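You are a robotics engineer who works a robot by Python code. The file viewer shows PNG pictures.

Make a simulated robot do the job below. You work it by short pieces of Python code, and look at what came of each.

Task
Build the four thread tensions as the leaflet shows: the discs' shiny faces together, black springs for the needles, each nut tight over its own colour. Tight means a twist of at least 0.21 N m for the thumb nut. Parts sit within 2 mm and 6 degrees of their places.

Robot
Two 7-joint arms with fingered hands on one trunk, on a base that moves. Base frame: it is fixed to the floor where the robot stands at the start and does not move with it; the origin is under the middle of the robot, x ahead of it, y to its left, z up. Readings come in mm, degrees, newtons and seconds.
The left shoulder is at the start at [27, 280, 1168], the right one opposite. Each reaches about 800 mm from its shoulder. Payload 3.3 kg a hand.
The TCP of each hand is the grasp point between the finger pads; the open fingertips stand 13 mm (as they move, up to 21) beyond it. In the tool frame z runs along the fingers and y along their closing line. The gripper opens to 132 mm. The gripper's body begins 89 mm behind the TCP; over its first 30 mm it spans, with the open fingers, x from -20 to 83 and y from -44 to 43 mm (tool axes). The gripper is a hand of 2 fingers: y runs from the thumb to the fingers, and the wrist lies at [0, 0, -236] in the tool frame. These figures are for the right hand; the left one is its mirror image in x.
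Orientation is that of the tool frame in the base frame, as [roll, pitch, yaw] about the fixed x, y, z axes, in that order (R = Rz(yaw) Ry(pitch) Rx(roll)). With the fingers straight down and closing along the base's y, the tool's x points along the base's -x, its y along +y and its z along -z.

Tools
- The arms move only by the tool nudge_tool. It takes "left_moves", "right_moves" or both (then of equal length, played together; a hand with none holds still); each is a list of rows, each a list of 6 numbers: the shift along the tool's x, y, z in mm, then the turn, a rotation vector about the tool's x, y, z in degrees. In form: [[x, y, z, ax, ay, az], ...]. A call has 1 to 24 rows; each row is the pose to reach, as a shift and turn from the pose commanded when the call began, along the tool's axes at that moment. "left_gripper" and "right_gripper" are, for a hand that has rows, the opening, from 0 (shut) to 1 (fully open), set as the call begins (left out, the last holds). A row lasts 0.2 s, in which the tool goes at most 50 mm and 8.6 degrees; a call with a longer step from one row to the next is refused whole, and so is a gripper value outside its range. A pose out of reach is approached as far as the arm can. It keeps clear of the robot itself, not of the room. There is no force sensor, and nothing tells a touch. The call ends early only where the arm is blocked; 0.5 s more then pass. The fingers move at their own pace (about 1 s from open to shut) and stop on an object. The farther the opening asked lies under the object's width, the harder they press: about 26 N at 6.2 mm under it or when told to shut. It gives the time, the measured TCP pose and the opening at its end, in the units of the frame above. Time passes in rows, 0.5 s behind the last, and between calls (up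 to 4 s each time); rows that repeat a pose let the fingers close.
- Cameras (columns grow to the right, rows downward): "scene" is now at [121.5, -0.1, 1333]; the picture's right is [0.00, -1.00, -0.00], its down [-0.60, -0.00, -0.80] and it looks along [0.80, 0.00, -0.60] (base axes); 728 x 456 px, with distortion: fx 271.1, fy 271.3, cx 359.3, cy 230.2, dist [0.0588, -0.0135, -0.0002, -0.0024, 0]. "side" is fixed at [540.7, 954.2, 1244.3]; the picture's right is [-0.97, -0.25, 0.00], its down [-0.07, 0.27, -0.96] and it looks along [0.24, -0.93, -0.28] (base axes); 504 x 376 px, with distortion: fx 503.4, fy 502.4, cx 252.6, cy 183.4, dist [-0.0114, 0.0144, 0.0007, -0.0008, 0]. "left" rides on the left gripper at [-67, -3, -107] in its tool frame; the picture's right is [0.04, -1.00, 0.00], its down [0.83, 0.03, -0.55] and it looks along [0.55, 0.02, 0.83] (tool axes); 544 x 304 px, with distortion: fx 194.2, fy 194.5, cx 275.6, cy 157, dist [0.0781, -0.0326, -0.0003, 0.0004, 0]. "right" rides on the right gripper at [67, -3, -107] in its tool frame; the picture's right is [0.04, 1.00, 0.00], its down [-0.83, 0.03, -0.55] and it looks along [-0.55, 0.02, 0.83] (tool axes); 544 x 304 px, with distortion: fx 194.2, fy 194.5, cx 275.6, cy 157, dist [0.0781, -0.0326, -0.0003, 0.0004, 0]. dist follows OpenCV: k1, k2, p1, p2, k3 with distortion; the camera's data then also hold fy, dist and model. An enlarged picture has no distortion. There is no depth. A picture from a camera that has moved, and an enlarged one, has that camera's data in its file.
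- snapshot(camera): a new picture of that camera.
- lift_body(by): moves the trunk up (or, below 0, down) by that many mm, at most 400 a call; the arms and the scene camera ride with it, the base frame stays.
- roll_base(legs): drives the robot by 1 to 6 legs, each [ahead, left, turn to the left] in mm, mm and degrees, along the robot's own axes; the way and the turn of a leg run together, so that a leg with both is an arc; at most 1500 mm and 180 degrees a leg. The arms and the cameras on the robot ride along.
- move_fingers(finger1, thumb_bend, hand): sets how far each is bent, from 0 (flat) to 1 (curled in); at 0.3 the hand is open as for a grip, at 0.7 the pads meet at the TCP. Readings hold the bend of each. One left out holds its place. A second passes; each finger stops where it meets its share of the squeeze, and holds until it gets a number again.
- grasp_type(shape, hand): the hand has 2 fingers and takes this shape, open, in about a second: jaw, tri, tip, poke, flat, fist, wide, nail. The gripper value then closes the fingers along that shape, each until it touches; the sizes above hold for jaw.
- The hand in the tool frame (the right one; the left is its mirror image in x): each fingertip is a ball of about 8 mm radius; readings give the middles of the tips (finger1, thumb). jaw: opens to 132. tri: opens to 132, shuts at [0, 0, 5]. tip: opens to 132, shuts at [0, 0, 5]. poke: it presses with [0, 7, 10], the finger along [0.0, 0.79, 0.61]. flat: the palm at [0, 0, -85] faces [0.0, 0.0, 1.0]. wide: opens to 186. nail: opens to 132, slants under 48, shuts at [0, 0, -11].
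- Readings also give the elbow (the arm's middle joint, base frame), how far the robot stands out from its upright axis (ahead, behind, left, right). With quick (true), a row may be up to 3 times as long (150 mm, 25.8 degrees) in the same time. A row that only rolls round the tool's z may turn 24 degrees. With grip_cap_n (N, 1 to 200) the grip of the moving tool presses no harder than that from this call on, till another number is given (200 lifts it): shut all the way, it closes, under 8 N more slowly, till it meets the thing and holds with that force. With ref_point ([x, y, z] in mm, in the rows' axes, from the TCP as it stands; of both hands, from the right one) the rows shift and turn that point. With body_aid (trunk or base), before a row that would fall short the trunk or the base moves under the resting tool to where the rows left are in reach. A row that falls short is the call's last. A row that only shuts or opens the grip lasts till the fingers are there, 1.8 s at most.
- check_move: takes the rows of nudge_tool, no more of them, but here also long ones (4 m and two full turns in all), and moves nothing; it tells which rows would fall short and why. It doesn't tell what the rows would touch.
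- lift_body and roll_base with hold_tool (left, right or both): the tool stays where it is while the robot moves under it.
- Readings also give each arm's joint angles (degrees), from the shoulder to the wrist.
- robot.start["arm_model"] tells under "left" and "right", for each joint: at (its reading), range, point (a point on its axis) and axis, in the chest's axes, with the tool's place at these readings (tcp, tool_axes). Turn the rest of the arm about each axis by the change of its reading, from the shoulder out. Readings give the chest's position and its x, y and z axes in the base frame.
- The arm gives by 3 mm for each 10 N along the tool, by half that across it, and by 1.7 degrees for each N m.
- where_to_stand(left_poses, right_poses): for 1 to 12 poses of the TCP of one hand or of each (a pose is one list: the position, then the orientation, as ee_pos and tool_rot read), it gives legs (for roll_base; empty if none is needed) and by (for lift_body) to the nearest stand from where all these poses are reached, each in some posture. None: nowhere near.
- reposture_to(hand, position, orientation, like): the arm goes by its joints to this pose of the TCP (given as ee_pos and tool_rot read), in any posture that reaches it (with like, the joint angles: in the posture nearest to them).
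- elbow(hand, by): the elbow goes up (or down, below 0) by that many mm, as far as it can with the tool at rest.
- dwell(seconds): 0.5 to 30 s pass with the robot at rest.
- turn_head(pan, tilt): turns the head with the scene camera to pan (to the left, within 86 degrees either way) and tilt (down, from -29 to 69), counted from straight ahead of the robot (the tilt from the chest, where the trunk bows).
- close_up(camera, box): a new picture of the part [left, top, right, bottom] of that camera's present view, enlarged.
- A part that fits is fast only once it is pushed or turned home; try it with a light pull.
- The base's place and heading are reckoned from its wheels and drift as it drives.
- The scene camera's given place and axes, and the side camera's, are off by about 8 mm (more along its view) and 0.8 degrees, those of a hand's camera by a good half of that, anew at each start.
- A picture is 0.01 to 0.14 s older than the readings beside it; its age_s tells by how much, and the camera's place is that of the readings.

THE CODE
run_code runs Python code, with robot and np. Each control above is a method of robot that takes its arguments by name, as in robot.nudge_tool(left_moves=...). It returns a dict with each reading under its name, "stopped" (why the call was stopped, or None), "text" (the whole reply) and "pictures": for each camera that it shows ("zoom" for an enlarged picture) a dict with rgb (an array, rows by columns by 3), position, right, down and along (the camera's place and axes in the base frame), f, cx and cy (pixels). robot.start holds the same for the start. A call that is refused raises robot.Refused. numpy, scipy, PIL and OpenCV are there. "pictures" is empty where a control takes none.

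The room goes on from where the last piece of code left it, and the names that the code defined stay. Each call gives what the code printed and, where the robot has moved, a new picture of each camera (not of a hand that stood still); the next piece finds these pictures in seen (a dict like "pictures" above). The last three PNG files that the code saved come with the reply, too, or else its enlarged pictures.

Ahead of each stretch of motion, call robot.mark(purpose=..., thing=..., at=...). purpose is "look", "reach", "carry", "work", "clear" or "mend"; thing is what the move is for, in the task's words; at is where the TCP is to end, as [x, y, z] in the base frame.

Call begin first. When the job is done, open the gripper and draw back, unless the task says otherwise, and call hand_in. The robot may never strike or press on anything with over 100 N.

Request:
begin()

```text
The code runs in /workdir/runs/start0.
time_s: 0.0
left_ee_pos: [386.0, 136.3, 1006.5]
left_tool_rot: [180.0, 0.0, 179.9]
left_width: 132.3
left_shape: jaw
left_bend: [0.3, 0.3]
left_fingertips: [[0.2, 74.0, 5.6], [-0.4, -74.9, 6.2]]
left_joint angles: [126.5, 12.3, -107.1, 95.9, -77.4, 32.4, -97.9]
left_elbow: [268.8, 314.8, 1324.1]
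right_ee_pos: [371.9, -171.1, 1072.5]
right_tool_rot: [-179.9, 0.0, -180.0]
right_width: 131.7
right_shape: jaw
right_bend: [0.3, 0.3]
right_fingertips: [[-0.3, 73.2, 5.5], [-0.3, -74.1, 5.0]]
right_joint angles: [136.1, 17.4, -106.5, 96.8, -83.7, 41.1, 75.5]
right_elbow: [234.8, -341.4, 1362.9]
trunk travel left (down, up): [-450.0, 311.0]
robot x, y, heading: [0.8, 0.5, 0.2]
stands out: [478.0, 280.0, 376.0, 405.0]
chest position: [11.0, -0.1, 1168.6]
chest axes: [[0.9993, 0.0, -0.0372], [0.0, 1.0, 0.0002], [0.0372, -0.0002, 0.9993]]
head pan, tilt: [0.1, 36.3]
at 0 s; pictures: scene, right, left, side
```

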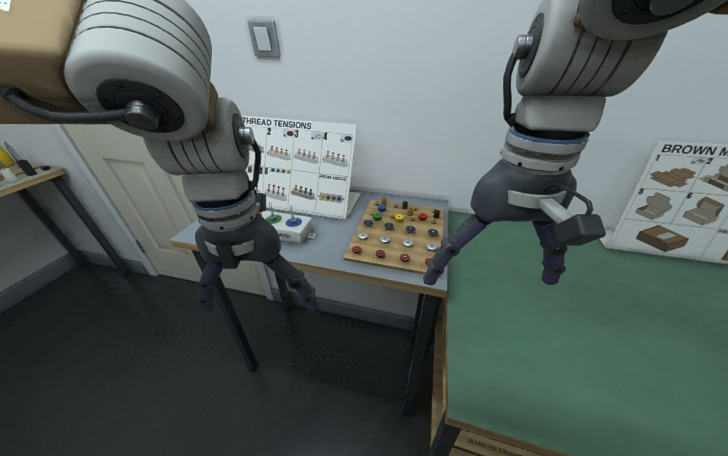

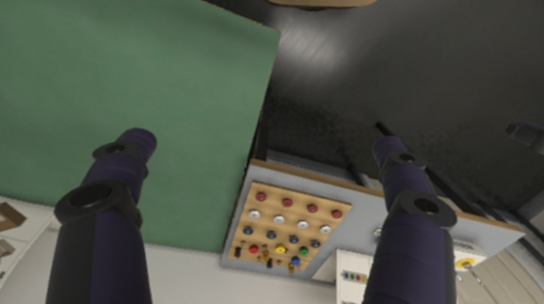

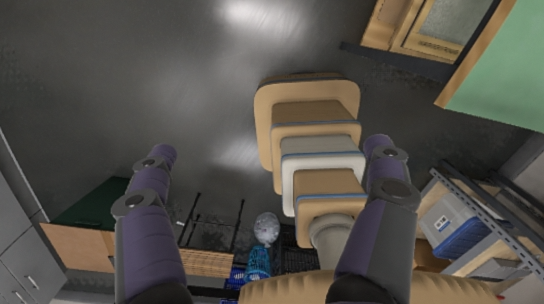

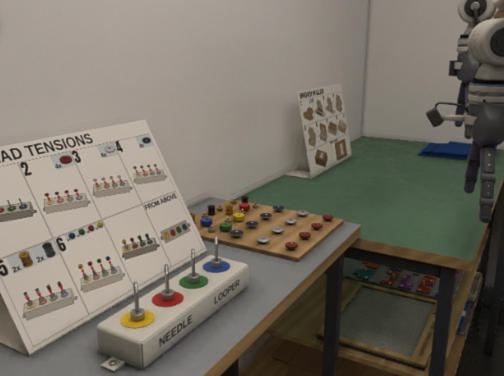

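```python
from PIL import Image
import cv2
def save(p, name, scale=1):
    im = Image.fromarray(p['rgb'])
    if scale!=1: im = im.resize((int(im.width*scale), int(im.height*scale)), Image.LANCZOS)
    im.save(name)
r1 = robot.close_up(camera='side', box=[0,110,220,360])
r2 = robot.close_up(camera='scene', box=[230,110,370,230])
r3 = robot.close_up(camera='scene', box=[335,185,455,280])
for r in (r1,r2,r3):
    p=r['pictures']['zoom']; print(p['rgb'].shape, {k:v for k,v in p.items() if k!='rgb'})
print(robot.start.keys())
print(robot.start['arm_model'])
```

```text
(376, 504, 3) {'position': array([ 540.7,  954.2, 1244.3]), 'right': array([-0.9689, -0.2473,  0.    ]), 'down': array([-0.0683,  0.2677, -0.9611]), 'along': array([ 0.2377, -0.9312, -0.2762]), 'f': 755.7, 'cx': 390.3, 'cy': 110.6, 'age_s': 0.1}
(453, 728, 3) {'position': array([ 1.215e+02, -1.000e-01,  1.333e+03]), 'right': array([ 9.e-04, -1.e+00, -2.e-04]), 'down': array([-5.951e-01, -4.000e-04, -8.036e-01]), 'along': array([ 0.8036,  0.0009, -0.5951]), 'f': 1035.7, 'cx': 586.5, 'cy': 453.9, 'age_s': 0.118}
(453, 728, 3) {'position': array([ 1.215e+02, -1.000e-01,  1.333e+03]), 'right': array([ 9.e-04, -1.e+00, -2.e-04]), 'down': array([-5.951e-01, -4.000e-04, -8.036e-01]), 'along': array([ 0.8036,  0.0009, -0.5951]), 'f': 1297.0, 'cx': 194.0, 'cy': 215.5, 'age_s': 0.118}
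dict_keys(['stopped', 'text', 'time_s', 'left_ee_pos', 'left_tool_rot', 'left_width', 'left_shape', 'left_bend', 'left_fingertips', 'left_joint angles', 'left_elbow', 'right_ee_pos', 'right_tool_rot', 'right_width', 'right_shape', 'right_bend', 'right_fingertips', 'right_joint angles', 'right_elbow', 'trunk travel left (down, up)', 'robot x, y, heading', 'stands out', 'chest position', 'chest axes', 'head pan, tilt', 'pictures', 'arm_model'])
{'left': {'at': [126.47, 12.25, -107.15, 95.86, -77.4, 32.4, -97.88], 'range': [[-66.0, 170.0], [-23.0, 147.0], [-147.0, 147.0], [2.0, 144.0], [-84.0, 84.0], [-115.0, 115.0], [-172.0, 172.0]], 'point': [[15.4, 214.4, 0.8], [15.4, 280.4, 0.8], [83.9, 299.0, 51.8], [253.2, 315.8, 167.6], [327.1, 130.9, 149.2], [367.1, 136.1, 91.0], [369.3, 136.1, 36.0]], 'axis': [[0.0, -1.0, 0.0002], [-0.5975, 0.0001, 0.8019], [-0.7836, -0.2123, -0.5839], [0.5208, 0.2879, -0.8037], [-0.8141, -0.1158, -0.5691], [-0.1371, 0.9905, -0.0055], [-0.0402, 0.0, 0.9992]], 'slides': [False, False, False, False, False, False, False], 'tcp': [376.6, 136.1, -145.2], 'tool_axes': [[-0.9992, -0.0001, -0.0402], [-0.0001, 1.0, 0.0], [0.0402, 0.0, -0.9992]]}, 'right': {'at': [136.11, 17.41, -106.49, 96.81, -83.69, 41.13, 75.47], 'range': [[-66.0, 170.0], [-23.0, 147.0], [-147.0, 147.0], [2.0, 144.0], [-84.0, 84.0], [-115.0, 115.0], [-172.0, 172.0]], 'point': [[15.4, -213.9, 0.9], [15.4, -280.0, 0.9], [73.0, -306.1, 61.2], [218.7, -341.2, 202.2], [302.4, -159.6, 207.7], [349.6, -171.4, 156.2], [351.8, -171.4, 101.3]], 'axis': [[0.0, -1.0, 0.0002], [0.7233, -0.0001, -0.6905], [0.6589, -0.2991, 0.6902], [-0.6349, 0.271, 0.7235], [0.7021, -0.1885, 0.6867], [0.2508, 0.968, 0.0093], [0.0402, -0.0008, -0.9992]], 'slides': [False, False, False, False, False, False, False], 'tcp':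 [359.1, -171.6, -79.9], 'tool_axes': [[-0.9992, 0.0001, -0.0402], [0.0002, 1.0, -0.0008], [0.0402, -0.0008, -0.9992]]}}
at 0 s; pictures: 002_zoom.png, 003_zoom.png, 004_zoom.png
```

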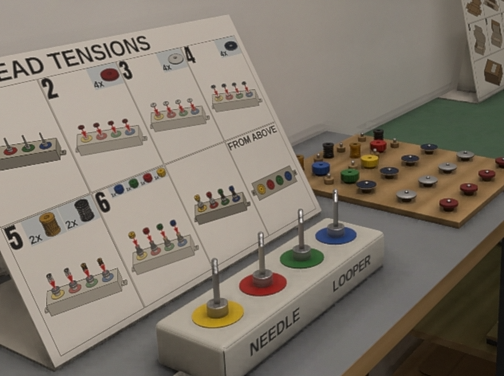

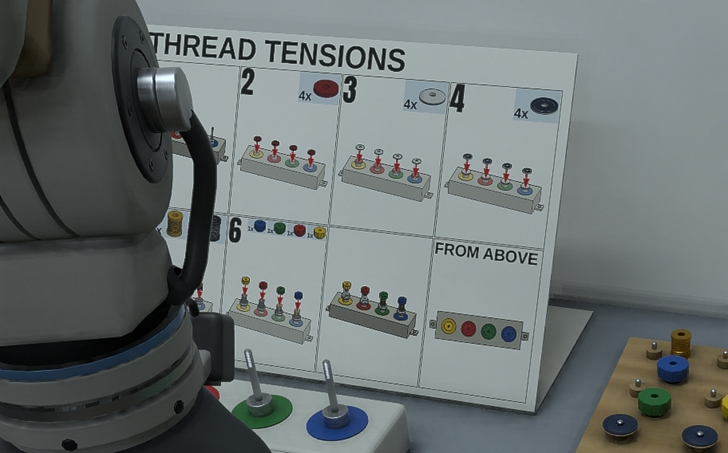

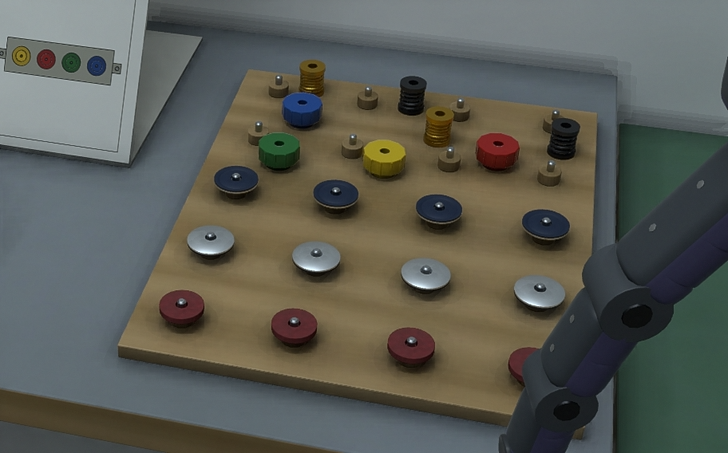

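```python
r1 = robot.close_up(camera='side', box=[0,245,84,330])
r2 = robot.close_up(camera='side', box=[50,130,160,212])
r3 = robot.close_up(camera='scene', box=[290,125,355,175])
```

```text
at 0 s; pictures: 005_zoom.png, 006_zoom.png, 007_zoom.png
```

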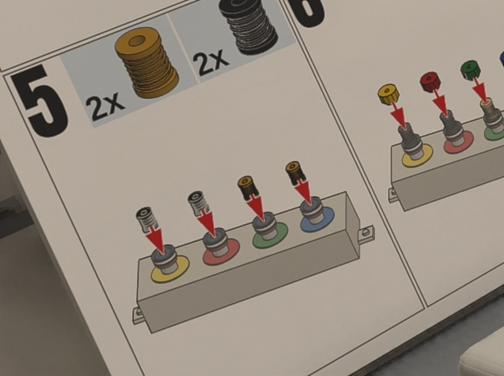

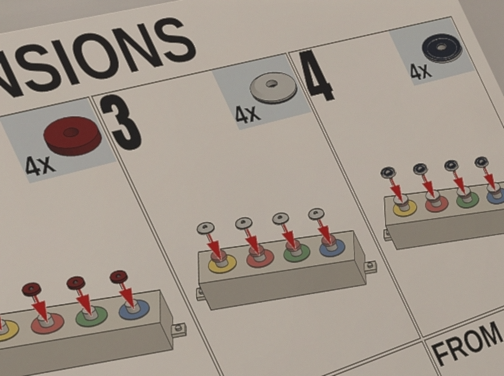

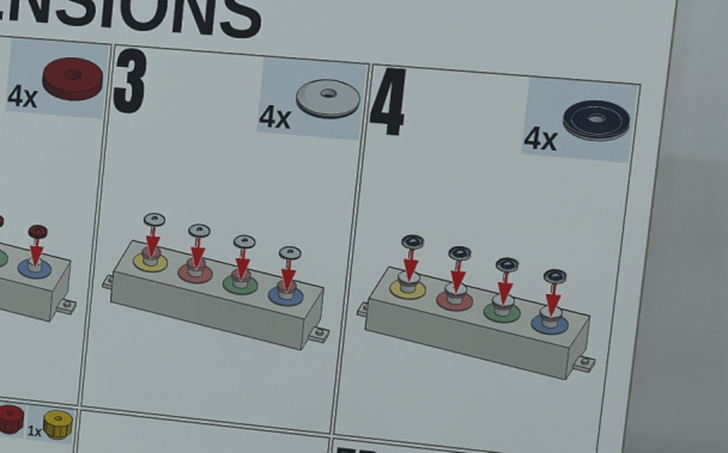

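```python
r1 = robot.close_up(camera='side', box=[185,185,275,255])
r2 = robot.close_up(camera='side', box=[255,195,345,262])
r3 = robot.close_up(camera='side', box=[100,230,260,350])
```

```text
at 0 s; pictures: 008_zoom.png, 009_zoom.png, 010_zoom.png
```

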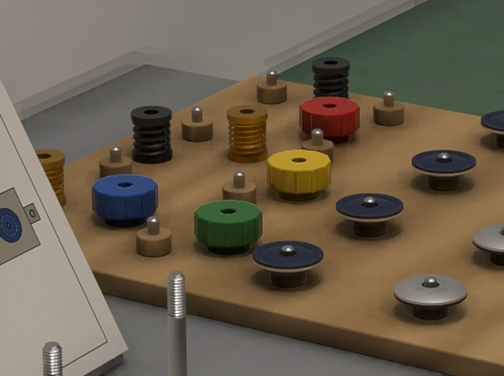

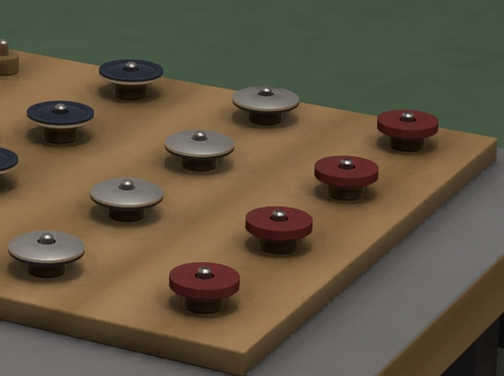

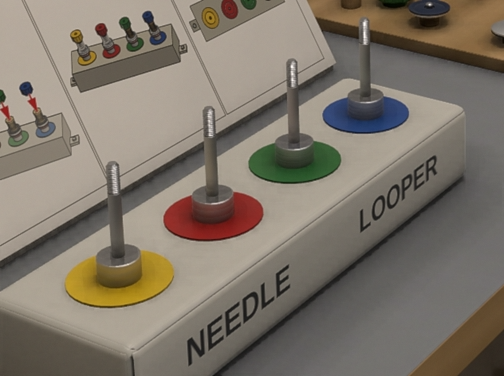

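```python
import numpy as np
from scipy.spatial.transform import Rotation as Rot
np.set_printoptions(precision=2, suppress=True, linewidth=160)
S0 = robot.start['pictures']
for k,p in S0.items(): print(k, {a:b for a,b in p.items() if a!='rgb'})
def ray(p,u,v):
    f=p['f']; fy=p.get('fy',f)
    if p.get('dist') is not None:
        K=np.array([[f,0,p['cx']],[0,fy,p['cy']],[0,0,1]])
        x,y=cv2.undistortPointsIter(np.array([[[u,v]]],float),K,np.array(p['dist'],float),None,None,(3,100,1e-10))[0,0]
    else: x=(u-p['cx'])/f; y=(v-p['cy'])/fy
    d=x*np.array(p['right'])+y*np.array(p['down'])+np.array(p['along'])
    return np.array(p['position'],float), d/np.linalg.norm(d)
def proj(p,X):
    X=np.atleast_2d(np.array(X,float))-np.array(p['position'])
    c=np.stack([X@np.array(p['right']),X@np.array(p['down']),X@np.array(p['along'])],1)
    f=p['f']; fy=p.get('fy',f)
    x=c[:,0]/c[:,2]; y=c[:,1]/c[:,2]
    if p.get('dist') is not None:
        k1,k2,p1,p2,k3=p['dist']; r2=x*x+y*y; g=1+k1*r2+k2*r2**2+k3*r2**3
        x,y=x*g+2*p1*x*y+p2*(r2+2*x*x), y*g+p1*(r2+2*y*y)+2*p2*x*y
    return np.stack([f*x+p['cx'],fy*y+p['cy']],1)
def tri(rays):
    A=np.zeros((3,3));b=np.zeros(3)
    for o,d in rays:
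        M=np.eye(3)-np.outer(d,d);A+=M;b+=M@o
    X=np.linalg.solve(A,b)
    return X,[float(np.linalg.norm(np.cross(X-o,d))) for o,d in rays]
def onz(p,u,v,z):
    o,d=ray(p,u,v); return o+d*(z-o[2])/d[2]
zs=robot.close_up(camera='scene', box=[335,185,455,280])['pictures']['zoom']
zs2=robot.close_up(camera='scene', box=[230,110,370,230])['pictures']['zoom']
za=robot.close_up(camera='side', box=[185,185,275,255])['pictures']['zoom']
zb=robot.close_up(camera='side', box=[255,195,345,262])['pictures']['zoom']
zc=robot.close_up(camera='side', box=[100,230,260,350])['pictures']['zoom']
pairs={'red0':(zs,(182,301),zb,(204,271)),'red1':(zs,(294,321),zb,(278,214)),'red2':(zs,(411,341),zb,(346,163)),
'sil0':(zs,(211,236),zb,(46,238)),'sil3':(zs,(540,287),zb,(265,92)),'drk0':(zs,(236,176),za,(288,249)),
'nutG':(zs,(279,143),za,(228,211)),'nutB':(zs,(302,102),za,(124,185)),'nutR':(zs,(498,143),za,(329,105)),'nutY':(zs,(384,150),za,(298,159)),
'sprK0':(zs,(412,81),za,(151,111)),'sprK1':(zs,(565,123),za,(331,62)),
'corner':(zs,(119,346),zb,(244,353)),
'studB':(zs2,(326,361),zc,(364,19)),'studG':(zs2,(247,350),zc,(292,60)),'baseB':(zs2,(336,411),zc,(365,96)),'baseG':(zs2,(259,399),zc,(293,144))}
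for k,(a,ua,b,ub) in pairs.items():
    print(k,*tri([ray(a,*ua),ray(b,*ub)]))
```

```text
scene {'position': array([ 121.5,   -0.1, 1333. ]), 'right': array([ 0., -1., -0.]), 'down': array([-0.6, -0. , -0.8]), 'along': array([ 0.8,  0. , -0.6]), 'f': 271.1, 'cx': 359.3, 'cy': 230.2, 'fy': 271.3, 'dist': array([ 0.06, -0.01, -0.  , -0.  ,  0.  ]), 'model': 'radial', 'age_s': 0.118}
right {'position': array([ 306.2, -174.7, 1180.4]), 'right': array([-0.04,  1.  , -0.  ]), 'down': array([0.83, 0.03, 0.55]), 'along': array([ 0.55,  0.02, -0.83]), 'f': 194.2, 'cx': 275.6, 'cy': 157.0, 'fy': 194.5, 'dist': array([ 0.08, -0.03, -0.  ,  0.  ,  0.  ]), 'model': 'radial', 'age_s': 0.108}
left {'position': array([ 453.1,  133. , 1114.3]), 'right': array([-0.04, -1.  ,  0.  ]), 'down': array([-0.83,  0.03,  0.55]), 'along': array([-0.55,  0.02, -0.83]), 'f': 194.2, 'cx': 275.6, 'cy': 157.0, 'fy': 194.5, 'dist': array([ 0.08, -0.03, -0.  ,  0.  ,  0.  ]), 'model': 'radial', 'age_s': 0.103}
side {'position': array([ 540.7,  954.2, 1244.3]), 'right': array([-0.97, -0.25,  0.  ]), 'down': array([-0.07,  0.27, -0.96]), 'along': array([ 0.24, -0.93, -0.28]), 'f': 503.4, 'cx': 252.6, 'cy': 183.4, 'fy': 502.4, 'dist': array([-0.01,  0.01,  0.  , -0.  ,  0.  ]), 'model': 'radial', 'age_s': 0.1}
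red0 [700.38   7.64 841.8 ] [0.30466699330206465, 0.3046669933019723]
red1 [683.   -56.7  841.27] [0.5321943923608131, 0.5321943923611264]
red2 [ 665.44 -121.35  840.87] [1.2234973957836952, 1.2234973957835633]
sil0 [763.76  -9.95 841.3 ] [0.14180498903837457, 0.14180498903814118]
sil3 [ 711.93 -203.74  840.46] [2.24971784689137, 2.249717846891415]
drk0 [826.91 -27.05 842.64] [0.4317081539903915, 0.4317081539901772]
nutG [861.87 -57.15 845.21] [0.9113046547994132, 0.9113046547992688]
nutB [914.58 -76.3  845.36] [1.1013643447915233, 1.1013643447915569]
nutR [ 859.21 -205.83  845.37] [2.303398216149364, 2.303398216149457]
nutY [ 851.74 -127.49  845.48] [1.5534802434276649, 1.5534802434277213]
sprK0 [ 929.87 -156.12  852.55] [2.1005463828666056, 2.100546382866768]
sprK1 [ 871.46 -252.83  852.3 ] [3.485036709777103, 3.485036709777043]
corner [678.88  43.77 826.91] [0.39910639775904083, 0.399106397758751]
studB [797.32 198.71 921.64] [1.012357345538795, 1.0123573455385022]
studG [813.95 263.03 922.23] [1.7306894048797707, 1.7306894048796966]
baseB [797.88 197.79 875.56] [1.2122907680948574, 1.2122907680948132]
baseG [815.23 262.85 875.59] [1.3957163776384744, 1.3957163776386117]
at 0 s; pictures: 013_zoom.png, 014_zoom.png, 015_zoom.png
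```

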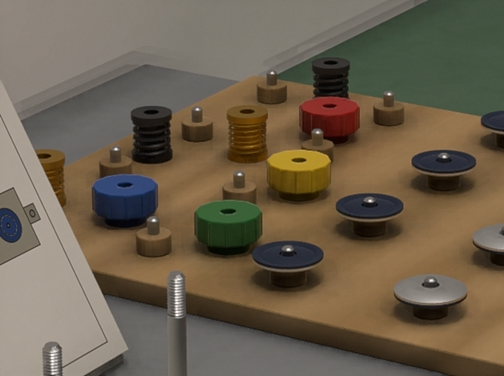

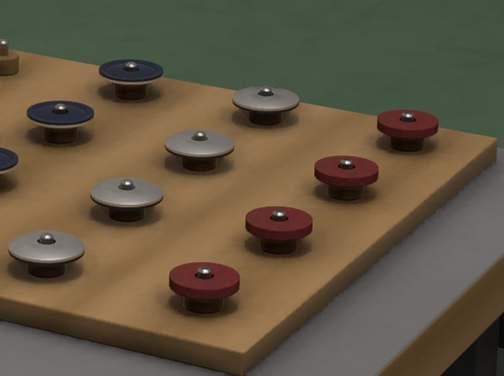

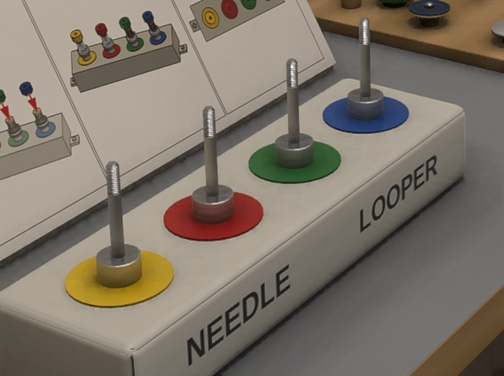

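```python
sc=S0['scene']; sd=S0['side']
th=np.radians(-15); vh=np.array([np.cos(th),np.sin(th),0]); uh=np.array([-np.sin(th),np.cos(th),0])
def uv(X): return np.array([X@uh,X@vh,X[2]])
print('table FR',uv(tri([ray(sc,446,290),ray(sd,361,226)])[0]))
for n,px,z in [('tableFL',(171,241),817),('tableFR',(446,290),817),('tableBR',(448,199),817),('green corner',(447,418),817),('green corner',(447,418),780),('green b',(449,212),780),('legFL',(253,370),0),('legFR',(408,415),0),('legBL',(288,306),0),('legBR',(413,341),0),('leafBR',(345,220),817)]:
    print(n,uv(onz(sc,*px,z)))
print('leaf TR',*tri([ray(sc,357,125),ray(sd,147,121)]), uv(tri([ray(sc,357,125),ray(sd,147,121)])[0]))
print('leaf BR',uv(tri([ray(sc,345,220),ray(sd,206,251)])[0]))
lc=S0['left']
for px in [(255,88),(360,84),(262,170)]:
    print('base',[onz(lc,*px,z) for z in (200,300)])
def P(u,v,z): return u*uh+v*vh+np.array([0,0,z])
ori=[180,0,165]
poses=[list(P(*a))+ori for a in [(189,674,845),(-12,674,845),(-18,907,850),(90,939,850),(190,939,850),(398,719,880),(598,719,880),(598,719,960),(-18,907,930)]]
print(robot.where_to_stand(right_poses=poses))
print(robot.where_to_stand(right_poses=poses[:2]+poses[5:8]))
save(sc,'sc.png',2)
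```

```text
table FR [-57.02 606.44 813.27]
tableFL [735.71 593.98 817.  ]
tableFR [-57.  607.7 817. ]
tableBR [ -58.93 1067.15  817.  ]
green corner [-59.77 330.94 817.  ]
green corner [-66.31 346.25 780.  ]
green b [ -69.81 1036.34  780.  ]
legFL [698.34 633.53   0.  ]
legFR [-44.66 635.75   0.  ]
legBL [ 711.95 1013.06    0.  ]
legBR [-31.51 978.96   0.  ]
leafBR [273.93 833.43 817.  ]
leaf TR [1007.53    7.82 1084.48] [2.8058817384653096, 2.805881738465431] [ 268.33  971.18 1084.48]
leaf BR [271.95 828.38 822.12]
base [array([225.23, 235.49, 200.  ]), array([250.16, 224.28, 300.  ])]
base [array([ 220.31, -233.33,  200.  ]), array([ 245.77, -193.26,  300.  ])]
base [array([-242.07,  240.87,  200.  ]), array([-166.04,  229.07,  300.  ])]
{'stopped': None, 'text': 'legs: [[525.0, 375.0, 0.0], [0.0, 0.0, 15.0]]\nby: 100.0', 'legs': [[525.0, 375.0, 0.0], [0.0, 0.0, 15.0]], 'by': 100.0, 'pictures': {}}
{'stopped': None, 'text': 'legs: [[450.0, 450.0, 0.0]]\nby: 0.0', 'legs': [[450.0, 450.0, 0.0]], 'by': 0.0, 'pictures': {}}
at 0 s; pictures: scene, side, sc.png
```

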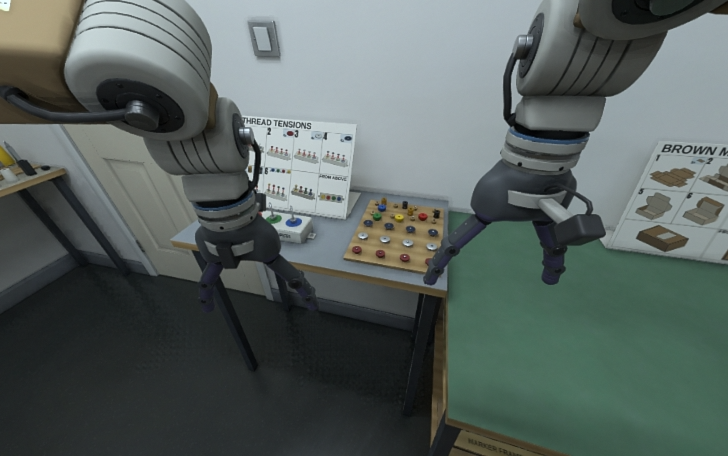

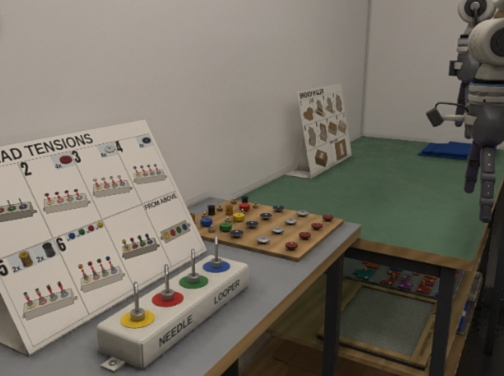

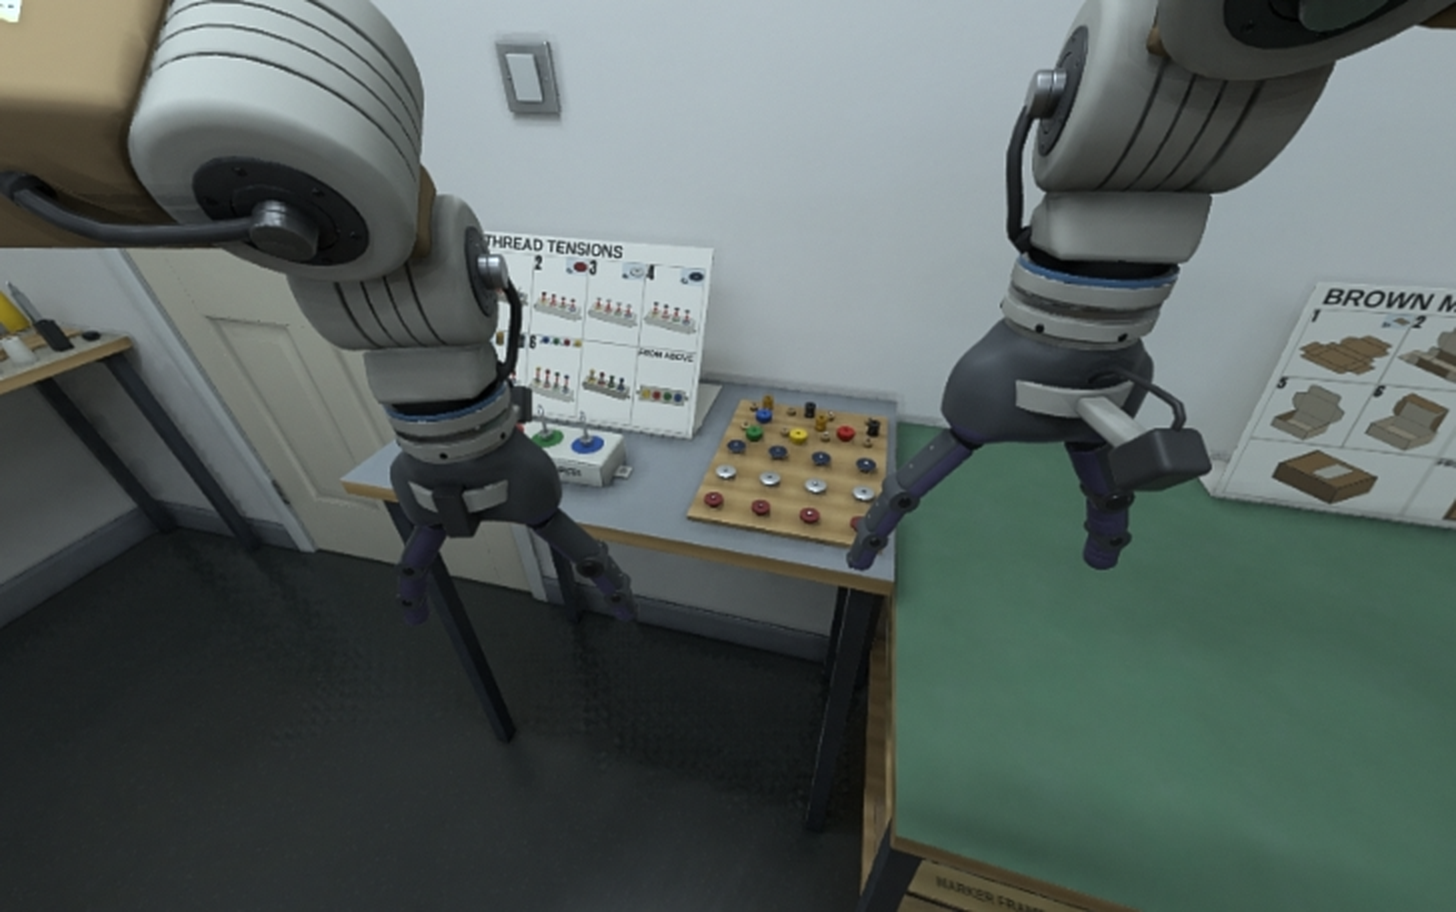

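```python
from scipy.optimize import least_squares
AM=robot.start['arm_model']
def fk(hand,q):
    m=AM[hand]; T=np.eye(4); pts=[]
    for i in range(7):
        a=np.array(m['axis'][i]); a=a/np.linalg.norm(a); p=np.array(m['point'][i])
        R=Rot.from_rotvec(a*np.radians(q[i]-m['at'][i])).as_matrix()
        pts.append(T[:3,:3]@p+T[:3,3])
        Ti=np.eye(4); Ti[:3,:3]=R; Ti[:3,3]=p-R@p; T=T@Ti
    return T[:3,:3]@np.array(m['tcp'])+T[:3,3], T[:3,:3]@np.array(m['tool_axes']).T, np.array(pts)
def ik(hand,pos,R,q0,w=0.02):
    rg=np.array(AM[hand]['range']); mid=rg.mean(1); half=(rg[:,1]-rg[:,0])/2
    def f(q):
        p,Rq,_=fk(hand,q)
        return np.r_[p-pos, 200*Rot.from_matrix(Rq@R.T).as_rotvec(), w*50*((q-mid)/half)**3]
    s=least_squares(f,np.clip(q0,rg[:,0]+1,rg[:,1]-1),bounds=(rg[:,0],rg[:,1]))
    return s.x, np.linalg.norm(s.fun[:6])
CA=np.array(robot.start['chest axes']).T; CP=np.array(robot.start['chest position'])
print(CP+CA@fk('right',AM['right']['at'])[0])
def Rz(a): return Rot.from_euler('z',a,degrees=True).as_matrix()
def Rdown(yaw): return Rot.from_euler('xyz',[180,0,180+yaw],degrees=True).as_matrix()
tg={'red0':(189,674,840),'red0up':(189,674,950),'red3':(-12,674,840),'sprK1':(-18,907,845),'sprK1up':(-18,907,920),'gold':(160,940,845),'blue':(398,719,880),'blueup':(398,719,950),'yel':(598,719,880),'yelup':(598,719,950)}
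def test(cu,cv,phi,lift,yaw):
    c=P(cu,cv,0); H=Rz(phi-15); print('stand',c,phi-15,lift,'yaw',yaw)
    for k,a in tg.items():
        X=H.T@(P(*a)-c); X=CA.T@(X-CP-[0,0,lift]); R=CA.T@H.T@Rdown(yaw)
        q,e=ik('right',X,R,np.array(AM['right']['at']))
        el=CA@fk('right',q)[2][3]+CP+[0,0,lift]
        print('  %8s'%k,np.round(q),'err %.1f'%e,'elbow',np.round(el))
test(429,357,30,100,-15); test(429,357,30,40,-15)
print(uv(onz(sc,62,171,850)),uv(onz(sc,128,274,0)))
zl=robot.close_up(camera='left', box=[230,50,400,304])['pictures']['zoom']
zr=robot.close_up(camera='right', box=[60,110,200,230])['pictures']['zoom']
zq=robot.close_up(camera='side', box=[420,90,504,230])['pictures']['zoom']
```

```text
[ 366.88 -171.68 1075.36]
stand [455.87 321.98   0.  ] 15 100 yaw -15
      red0 [  63.   75. -103.  140.  -67.  -35.   88.] err 0.0 elbow [ 113. -554. 1214.]
    red0up [ 133.   76. -147.  144.  -72.   -0.   92.] err 38.6 elbow [ 106. -559. 1306.]
      red3 [ -1. 111. -81. 121.  -6. -10.  34.] err 0.0 elbow [  34. -563. 1345.]
     sprK1 [ 66.  80. -92.  61. -64.   9.  14.] err 0.0 elbow [  97. -562. 1234.]
   sprK1up [ 89.  85. -99.  67. -79.   4.  12.] err 0.0 elbow [  79. -568. 1262.]
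      gold [  82.   61. -106.   71.  -65.    4.   41.] err 0.0 elbow [ 187. -522. 1234.]
      blue [  97.   26. -119.  120.  -64.  -10.  121.] err 0.0 elbow [ 299. -386. 1277.]
    blueup [ 111.   26. -119.  128.  -64.    1.  127.] err 0.0 elbow [ 288. -388. 1344.]
       yel [  92.  -11. -115.   66.  -67.   10.  109.] err 0.0 elbow [ 308. -202. 1258.]
     yelup [ 105.   -9. -117.   75.  -65.   20.  116.] err 0.0 elbow [ 305. -208. 1321.]
stand [455.87 321.98   0.  ] 15 40 yaw -15
      red0 [ 115.   73. -147.  144.  -62.  -19.   92.] err 20.3 elbow [ 127. -554. 1227.]
    red0up [ 152.   76. -147.  144.  -81.   20.   92.] err 50.0 elbow [  90. -559. 1272.]
      red3 [ 13. 123. -86. 129. -15.  -5.  34.] err 0.0 elbow [   3. -541. 1340.]
     sprK1 [ 84.  84. -97.  66. -76.   5.  13.] err 0.0 elbow [  81. -567. 1198.]
   sprK1up [ 139.   80. -147.   66.  -84.   11.   12.] err 7.5 elbow [  88. -564. 1240.]
      gold [  98.   64. -116.   78.  -71.    7.   45.] err 0.0 elbow [ 179. -530. 1214.]
      blue [ 109.   26. -119.  127.  -64.   -0.  126.] err 0.0 elbow [ 290. -387. 1275.]
    blueup [ 122.   28. -117.  131.  -64.   13.  129.] err 0.0 elbow [ 265. -393. 1335.]
       yel [ 103.  -10. -117.   74.  -65.   19.  115.] err 0.0 elbow [ 306. -207. 1253.]
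     yelup [ 115.   -9. -117.   78.  -64.   29.  118.] err 0.0 elbow [ 292. -210. 1310.]
[1431.93  821.91  850.  ] [1839.81  994.15    0.  ]
at 0 s; pictures: 019_zoom.png, 020_zoom.png, 021_zoom.png
```

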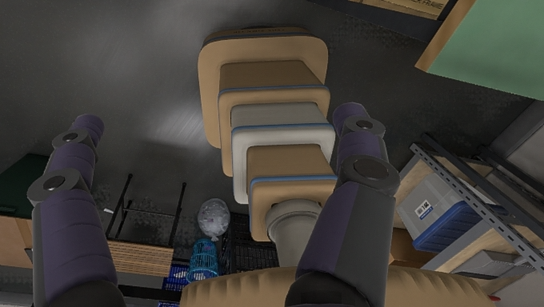

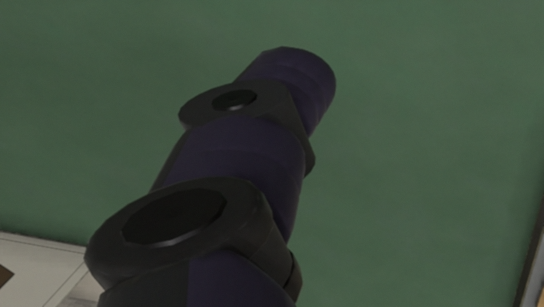

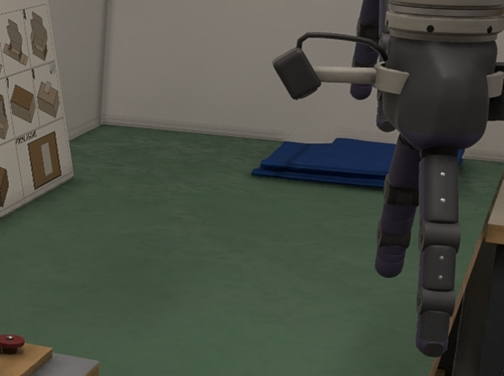

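```python
tg={'red0':(189,674,840),'red0up':(189,674,880),'mid':(300,700,945),'red3':(-12,674,840),'drk3':(-12,807,840),'drk3up':(-12,807,900),'blue':(398,719,880),'blueup':(398,719,950),'yel':(598,719,880),'yelup':(598,719,950)}
test(469,280,30,60,-15)
tg={'sprK1':(-18,907,845),'sprK1up':(-18,907,900),'gold':(160,940,845),'mid':(260,770,950),'blue':(398,719,880),'blueup':(398,719,960),'yel':(598,719,880),'yelup':(598,719,960)}
test(449,357,30,60,-15)
for q in ([0,10,0,30,0,-30,0],[0,10,0,30,0,30,0],[-10,12,0,50,0,-40,0],[20,20,-90,40,-70,0,-98]):
    p,R,pts=fk('left',q); print(q,CP+CA@p,Rot.from_matrix(CA@R).as_euler('xyz',degrees=True),CP+CA@pts[3])
print(robot.check_move(left_moves=[[236,224,440,0,0,0]])['text'])
print(robot.check_move(left_moves=[[266,264,300,0,0,0]])['text'])
```

```text
stand [391.85 380.55   0.  ] 15 60 yaw -15
      red0 [ 59.  87. -81. 130. -72. -16.  71.] err 0.0 elbow [  64. -570. 1210.]
    red0up [ 55.  89. -66. 136. -81.  -9.  75.] err 0.0 elbow [  56. -571. 1221.]
       mid [ 124.   60. -126.  134.  -74.    6.  100.] err 0.0 elbow [ 175. -521. 1303.]
      red3 [ 16. 114. -77. 108. -26.   7.  32.] err 0.0 elbow [  11. -558. 1319.]
      drk3 [ 54.  88. -74.  66. -69.   8.   9.] err 0.0 elbow [  60. -570. 1213.]
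    drk3up [-15. 111. -29.  80. -46.  27.  29.] err 0.0 elbow [  76. -557. 1309.]
      blue [ 105.   39. -120.  115.  -66.   -0.  103.] err 0.0 elbow [ 265. -445. 1268.]
    blueup [ 119.   39. -123.  119.  -67.   11.  107.] err 0.0 elbow [ 248. -445. 1325.]
       yel [ 100.   -0. -119.   69.  -65.   18.  101.] err 0.0 elbow [ 317. -254. 1255.]
     yelup [ 111.   -0. -121.   74.  -65.   27.  105.] err 0.0 elbow [ 306. -256. 1312.]
stand [461.05 341.3    0.  ] 15 60 yaw -15
     sprK1 [ 77.  83. -96.  60. -71.   9.   8.] err 0.0 elbow [  86. -566. 1210.]
   sprK1up [  97.   86. -102.   62.  -84.    4.    6.] err 0.0 elbow [  77. -568. 1227.]
      gold [  92.   66. -112.   75.  -69.    6.   41.] err 0.0 elbow [ 171. -534. 1219.]
       mid [ 127.   65. -127.  137.  -77.    7.   98.] err 0.0 elbow [ 154. -534. 1298.]
      blue [ 105.   30. -120.  128.  -64.   -5.  124.] err 0.0 elbow [ 287. -404. 1275.]
    blueup [ 121.   31. -118.  134.  -64.   10.  129.] err 0.0 elbow [ 261. -410. 1346.]
       yel [ 101.   -6. -116.   79.  -65.   13.  116.] err 0.0 elbow [ 312. -226. 1260.]
     yelup [ 115.   -5. -116.   85.  -64.   25.  120.] err 0.0 elbow [ 297. -230. 1328.]
[0, 10, 0, 30, 0, -30, 0] [139.16 414.86 401.91] [-178.07   -9.99   89.67] [ 45.16 330.97 881.28]
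[0, 10, 0, 30, 0, 30, 0] [347.62 394.35 511.47] [121.93 -10.    89.67] [ 45.16 330.97 881.28]
[-10, 12, 0, 50, 0, -40, 0] [132.97 429.75 428.17] [-177.84  -11.74   87.49] [ -4.66 340.95 884.29]
[20, 20, -90, 40, -70, 0, -98] [-68.55 276.24 529.97] [ 131.27  -25.09 -102.01] [114.44 353.33 899.53]
every row is in reach
left fingertips at the last pose, as now bent (base frame): [[149.0, 434.0, 563.0], [149.0, 285.0, 563.0]]
left hand would fall short: row 1 (row 1: joint 3, 4 at its end (1 is at the shoulder); short by 205.0 mm and 0.0 degrees; another posture of the arm reaches the last pose; with body_aid the robot looks for a place from which the rows are in reach)
left fingertips at the last pose, as now bent (base frame): [[119.0, 474.0, 703.0], [119.0, 325.0, 703.0]]
at 0 s; pictures: scene, side
```

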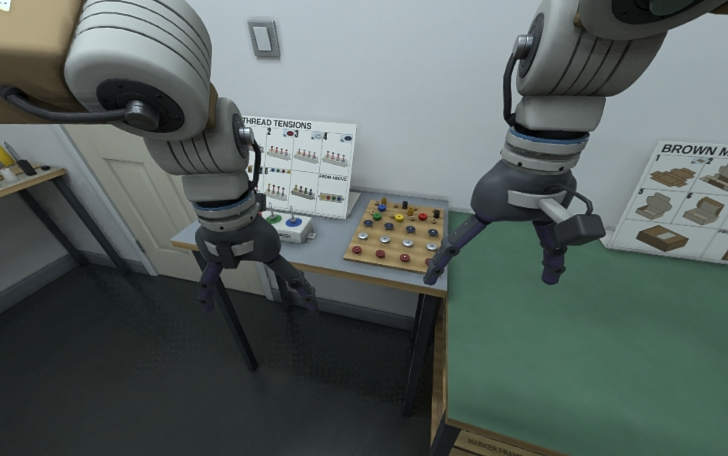

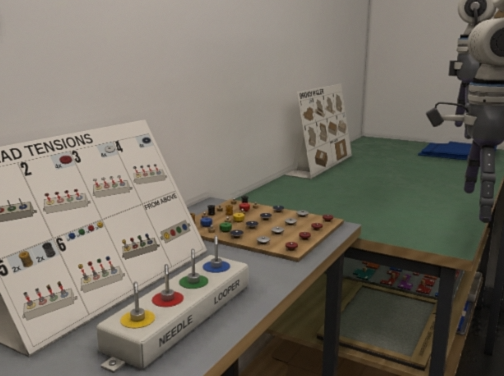

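```python
LAST=dict(robot.start); LOG=[]
def upd(r):
    for k,v in r.items():
        if k not in('pictures','text'): LAST[k]=v
    if r.get('stopped'): print('STOPPED:',r['stopped'])
    return r
def pose(hand='right'):
    return np.array(LAST[hand+'_ee_pos'],float), Rot.from_euler('xyz',LAST[hand+'_tool_rot'],degrees=True).as_matrix()
def ease(n):
    t=np.arange(1,n+1)/n
    return 0.5*t+0.5*(0.5-0.5*np.cos(np.pi*t))
robot.mark(purpose='clear',thing='idle left arm, out of the work space',at=[150,370,560])
s=ease(15); d=np.array([236,234,446.])
r=upd(robot.nudge_tool(left_moves=[list(d*a)+[0,0,0] for a in s],left_gripper=0.3))
print(r['text'])
```

```text
time_s: 4.1
left_ee_pos: [149.2, 368.6, 563.0]
left_tool_rot: [180.0, 0.0, 179.9]
left_width: 39.1
left_shape: jaw
left_bend: [0.58, 0.58]
left_fingertips: [[0.4, 28.5, 4.7], [-0.8, -29.4, 5.1]]
left_joint angles: [50.2, 54.4, -126.9, 101.4, -19.0, -33.8, -147.9]
left_elbow: [156.6, 504.0, 1032.2]
right_ee_pos: [370.2, -170.3, 1072.6]
right_tool_rot: [-179.8, -0.1, -180.0]
right_width: 131.7
right_shape: jaw
right_bend: [0.3, 0.3]
right_fingertips: [[-0.3, 73.2, 5.5], [-0.3, -74.1, 5.0]]
right_joint angles: [136.0, 17.3, -106.7, 96.5, -83.7, 41.1, 75.2]
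right_elbow: [234.8, -341.4, 1362.9]
left joints allow a turn about the tool's z of: [30.0, -360.0]
trunk travel left (down, up): [-450.0, 311.0]
robot x, y, heading: [0.8, 0.5, 0.2]
stands out: [418.0, 280.0, 580.0, 403.0]
chest position: [10.4, 1.2, 1168.1]
chest axes: [[0.9993, 0.0, -0.0362], [0.0, 1.0, -0.0011], [0.0362, 0.0011, 0.9993]]
head pan, tilt: [0.1, 36.3]
at 4 s; pictures: scene, left, side
```

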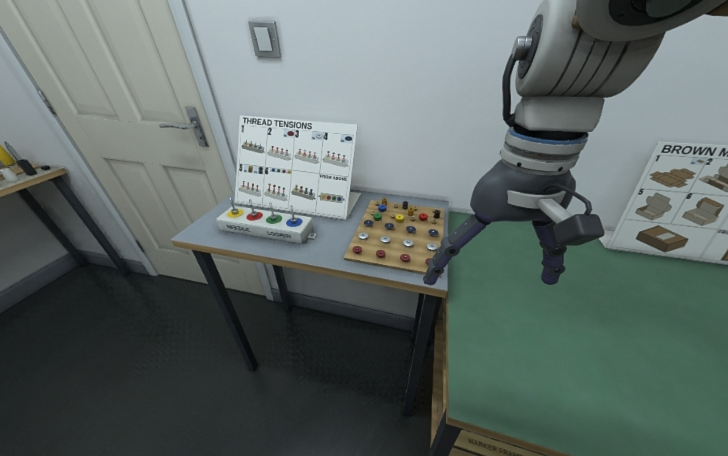

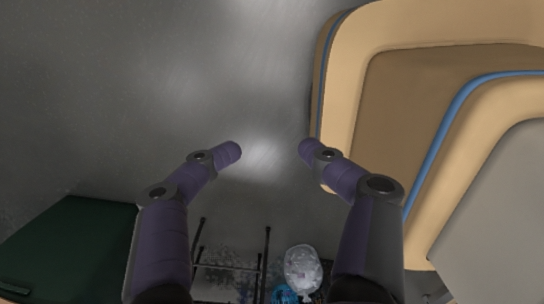

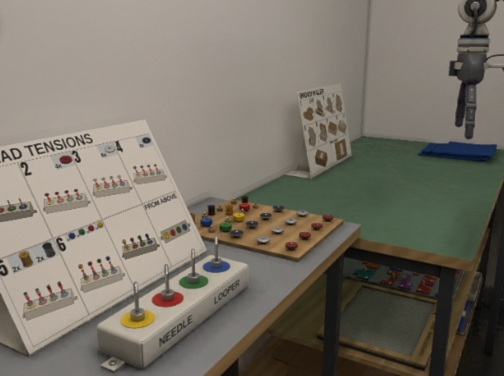

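```python
z1=robot.close_up(camera='scene', box=[230,112,362,222])['pictures']['zoom']
z2=robot.close_up(camera='scene', box=[230,160,300,210])['pictures']['zoom']
z3=robot.close_up(camera='scene', box=[210,190,325,250])['pictures']['zoom']
```

```text
at 4 s; pictures: 027_zoom.png, 028_zoom.png, 029_zoom.png
```

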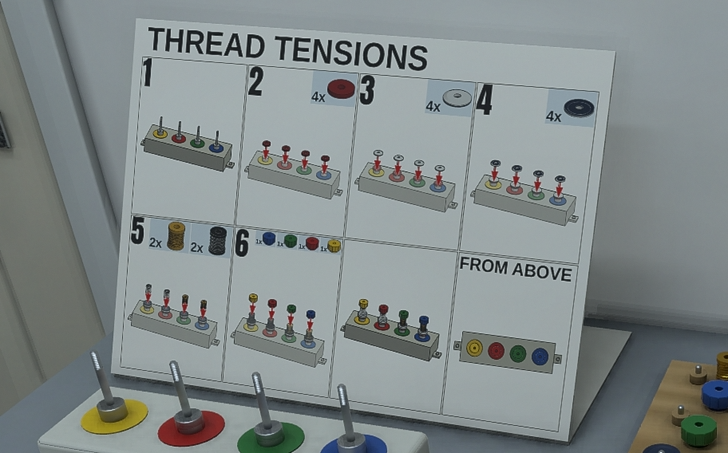

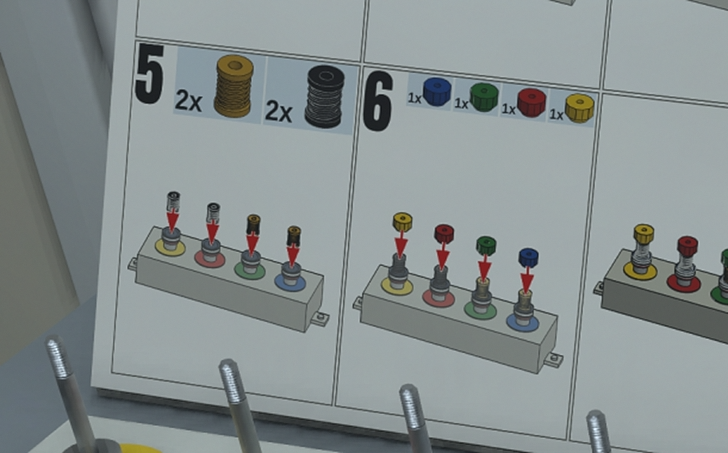

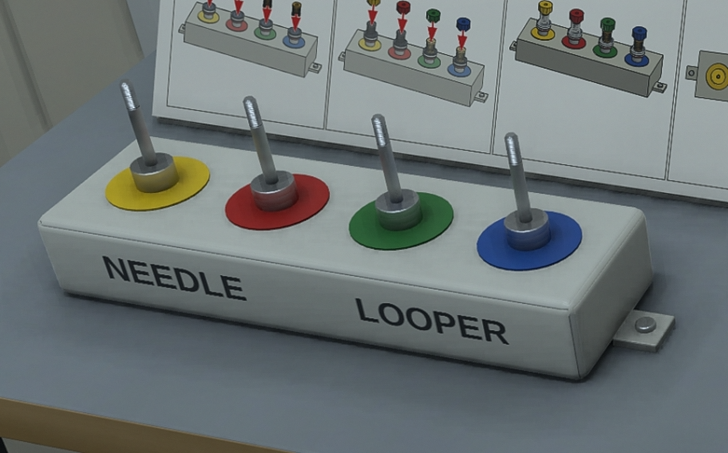

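```python
robot.mark(purpose='reach',thing='stand at the table, for the felt washers and discs',at=[794,311,1132])
r=upd(robot.roll_base(legs=[[0,220,0],[410,107,15]]))
print(r['text'])
r=upd(robot.lift_body(by=60))
print(r['text'])
```

```text
time_s: 8.8
left_ee_pos: [448.0, 779.0, 563.9]
left_tool_rot: [180.0, -0.2, -165.7]
left_width: 39.1
left_shape: jaw
left_bend: [0.58, 0.58]
left_fingertips: [[0.4, 28.5, 4.7], [-0.8, -29.4, 5.1]]
left_joint angles: [50.1, 54.4, -127.0, 101.5, -18.9, -33.9, -147.9]
left_elbow: [421.8, 911.6, 1032.7]
right_ee_pos: [798.7, 307.1, 1073.3]
right_tool_rot: [-179.8, -0.1, -165.8]
right_width: 131.7
right_shape: jaw
right_bend: [0.3, 0.3]
right_fingertips: [[-0.3, 73.2, 5.5], [-0.3, -74.1, 5.0]]
right_joint angles: [136.1, 17.5, -106.5, 96.8, -83.7, 41.1, 75.4]
right_elbow: [711.3, 113.0, 1364.1]
trunk travel left (down, up): [-450.0, 311.0]
robot x, y, heading: [395.9, 382.0, 14.4]
stands out: [416.0, 299.0, 580.0, 404.0]
chest position: [405.7, 387.7, 1169.7]
chest axes: [[0.9686, 0.2459, -0.0356], [-0.2461, 0.9692, -0.0009], [0.0343, 0.0096, 0.9994]]
head pan, tilt: [0.1, 36.3]
time_s: 10.1
left_ee_pos: [449.2, 777.0, 622.2]
left_tool_rot: [179.9, -0.1, -165.8]
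left_width: 39.1
left_shape: jaw
left_bend: [0.58, 0.58]
left_fingertips: [[0.4, 28.5, 4.7], [-0.8, -29.4, 5.1]]
left_joint angles: [38.3, 57.8, -109.5, 100.7, -24.9, -34.9, -154.2]
left_elbow: [388.2, 910.4, 1084.6]
right_ee_pos: [797.5, 309.2, 1131.8]
right_tool_rot: [-179.8, -0.2, -165.8]
right_width: 131.7
right_shape: jaw
right_bend: [0.3, 0.3]
right_fingertips: [[-0.3, 73.2, 5.5], [-0.3, -74.1, 5.0]]
right_joint angles: [135.1, 16.9, -107.5, 95.5, -83.4, 41.3, 74.5]
right_elbow: [707.9, 111.4, 1419.7]
trunk travel left (down, up): [-510.0, 251.0]
robot x, y, heading: [395.5, 381.8, 14.4]
stands out: [418.0, 299.0, 584.0, 401.0]
chest position: [403.2, 386.0, 1227.6]
chest axes: [[0.9691, 0.2459, -0.0206], [-0.246, 0.9693, -0.0011], [0.0197, 0.0061, 0.9998]]
head pan, tilt: [0.1, 36.3]
at 10 s; pictures: scene, right, left, side
```

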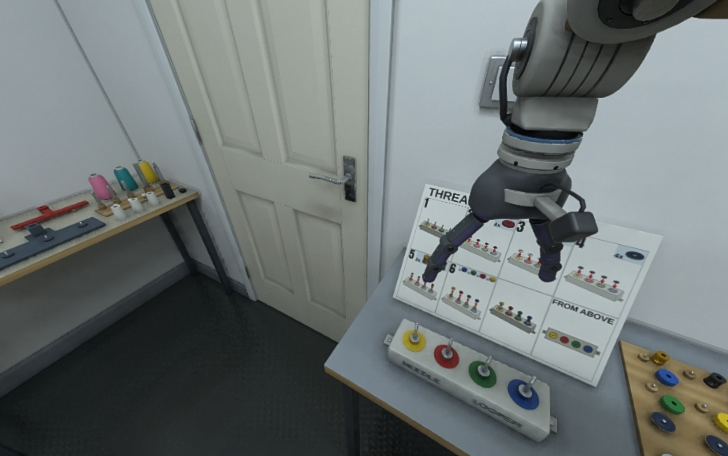

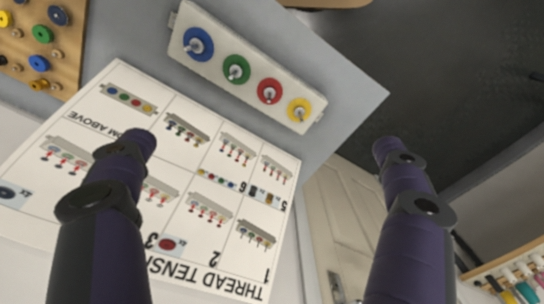

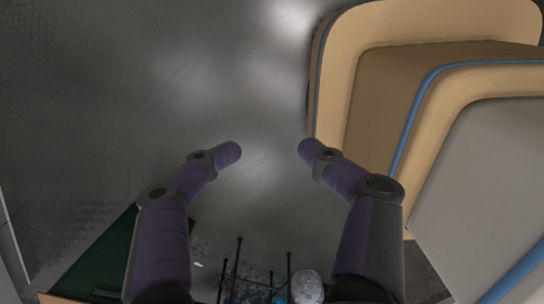

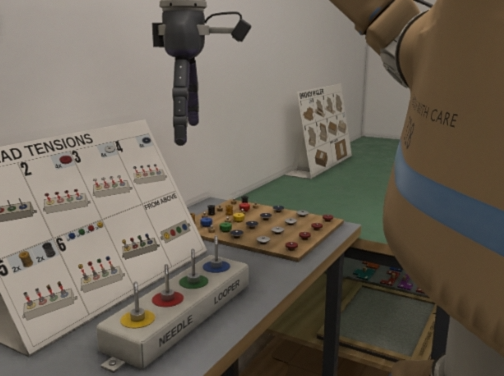

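```python
robot.mark(purpose='look',thing='studs and parts board',at=list(LAST['right_ee_pos']))
r=upd(robot.turn_head(pan=-55,tilt=50))
def snap(cam):
    r=robot.snapshot(camera=cam); upd(r); return r['pictures'][cam]
def zoom(cam,base,X,half):
    X=np.array(X,float); c=proj(base,X)[0]
    d=np.linalg.norm(X-base['position']); H,W=base['rgb'].shape[:2]
    pts=proj(base,[X+half*np.array(a) for a in [(1,0,0),(-1,0,0),(0,1,0),(0,-1,0),(0,0,.8),(0,0,-.8)]])
    h=max(np.abs(pts[:,1]-c[1]).max(), np.abs(pts[:,0]-c[0]).max()*H/W, H/12.5); w=h*W/H
    box=[max(0,c[0]-w),max(0,c[1]-h),min(W,c[0]+w),min(H,c[1]+h)]
    return robot.close_up(camera=cam,box=[int(round(b)) for b in box])['pictures']['zoom']
def mosaic(ims,name,cols=2,scale=1):
    ims=[i['rgb'] if isinstance(i,dict) else i for i in ims]
    H=max(i.shape[0] for i in ims); W=max(i.shape[1] for i in ims); rows=(len(ims)+cols-1)//cols
    M=np.zeros((rows*H,cols*W,3),np.uint8)
    for k,i in enumerate(ims): M[(k//cols)*H:(k//cols)*H+i.shape[0],(k%cols)*W:(k%cols)*W+i.shape[1]]=i
    im=Image.fromarray(M)
    if scale!=1: im=im.resize((int(im.width*scale),int(im.height*scale)),Image.LANCZOS)
    im.save(name)
ST={'B':np.array([798,198,865.]),'G':np.array([815.3,263,865.]),'R':np.array([832.6,327.7,865.]),'Y':np.array([850,392.4,865.])}
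hb=snap('right'); 
H0={k:zoom('right',hb,ST[k]+[0,0,20],35) for k in ST}; H0pose=pose()
mosaic(list(H0.values()),'h0.png')
print(r['text'])
for k,p in H0.items(): print(k,p['f'],p['cx'],p['cy'],p['position'],proj(p,ST[k]))
p,R=pose(); print(R.T@(hb['position']-p), R.T@hb['right'],R.T@hb['down'],R.T@hb['along'])
with np.printoptions(precision=5): print(hb['right'],hb['down'],hb['along'],hb['position'],LAST['right_tool_rot'])
```

```text
time_s: 11.8
left_ee_pos: [450.5, 778.1, 621.6]
left_tool_rot: [179.9, -0.1, -165.8]
left_width: 39.1
left_shape: jaw
left_bend: [0.58, 0.58]
left_fingertips: [[0.4, 28.5, 4.7], [-0.8, -29.4, 5.1]]
left_joint angles: [38.4, 57.9, -109.6, 100.9, -24.9, -35.0, -154.1]
left_elbow: [391.4, 910.1, 1081.4]
right_ee_pos: [797.1, 309.3, 1132.3]
right_tool_rot: [-179.8, -0.2, -165.8]
right_width: 131.7
right_shape: jaw
right_bend: [0.3, 0.3]
right_fingertips: [[-0.3, 73.2, 5.5], [-0.3, -74.1, 5.0]]
right_joint angles: [135.2, 16.9, -107.5, 95.5, -83.4, 41.4, 74.4]
right_elbow: [703.7, 113.5, 1420.6]
trunk travel left (down, up): [-510.0, 251.0]
robot x, y, heading: [395.5, 381.8, 14.4]
stands out: [418.0, 299.0, 584.0, 401.0]
chest position: [403.0, 386.0, 1227.6]
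chest axes: [[0.9691, 0.2459, -0.0204], [-0.246, 0.9693, -0.0011], [0.0195, 0.0061, 0.9998]]
head pan, tilt: [-55.0, 50.1]
B 1146.6 656.8 762.9 [ 735.4  291.  1239.8] [[289.85 144.46]]
G 1230.7 453.0 659.8 [ 735.4  291.  1239.8] [[282.2  135.33]]
R 1223.5 241.5 529.7 [ 735.4  291.  1239.8] [[269.47 132.14]]
Y 1227.8 60.4 415.8 [ 735.4  291.  1239.8] [[267.25 129.16]]
[  64.68   -2.98 -107.27] [ 0.04  1.   -0.  ] [-0.83  0.03 -0.55] [-0.55  0.02  0.83]
[-0.2843  0.9588 -0.0024] [0.7995 0.2385 0.5513] [ 0.5291  0.1548 -0.8343] [ 735.4  291.  1239.8] [-179.8, -0.2, -165.8]
at 12 s; pictures: scene, side, h0.png
```

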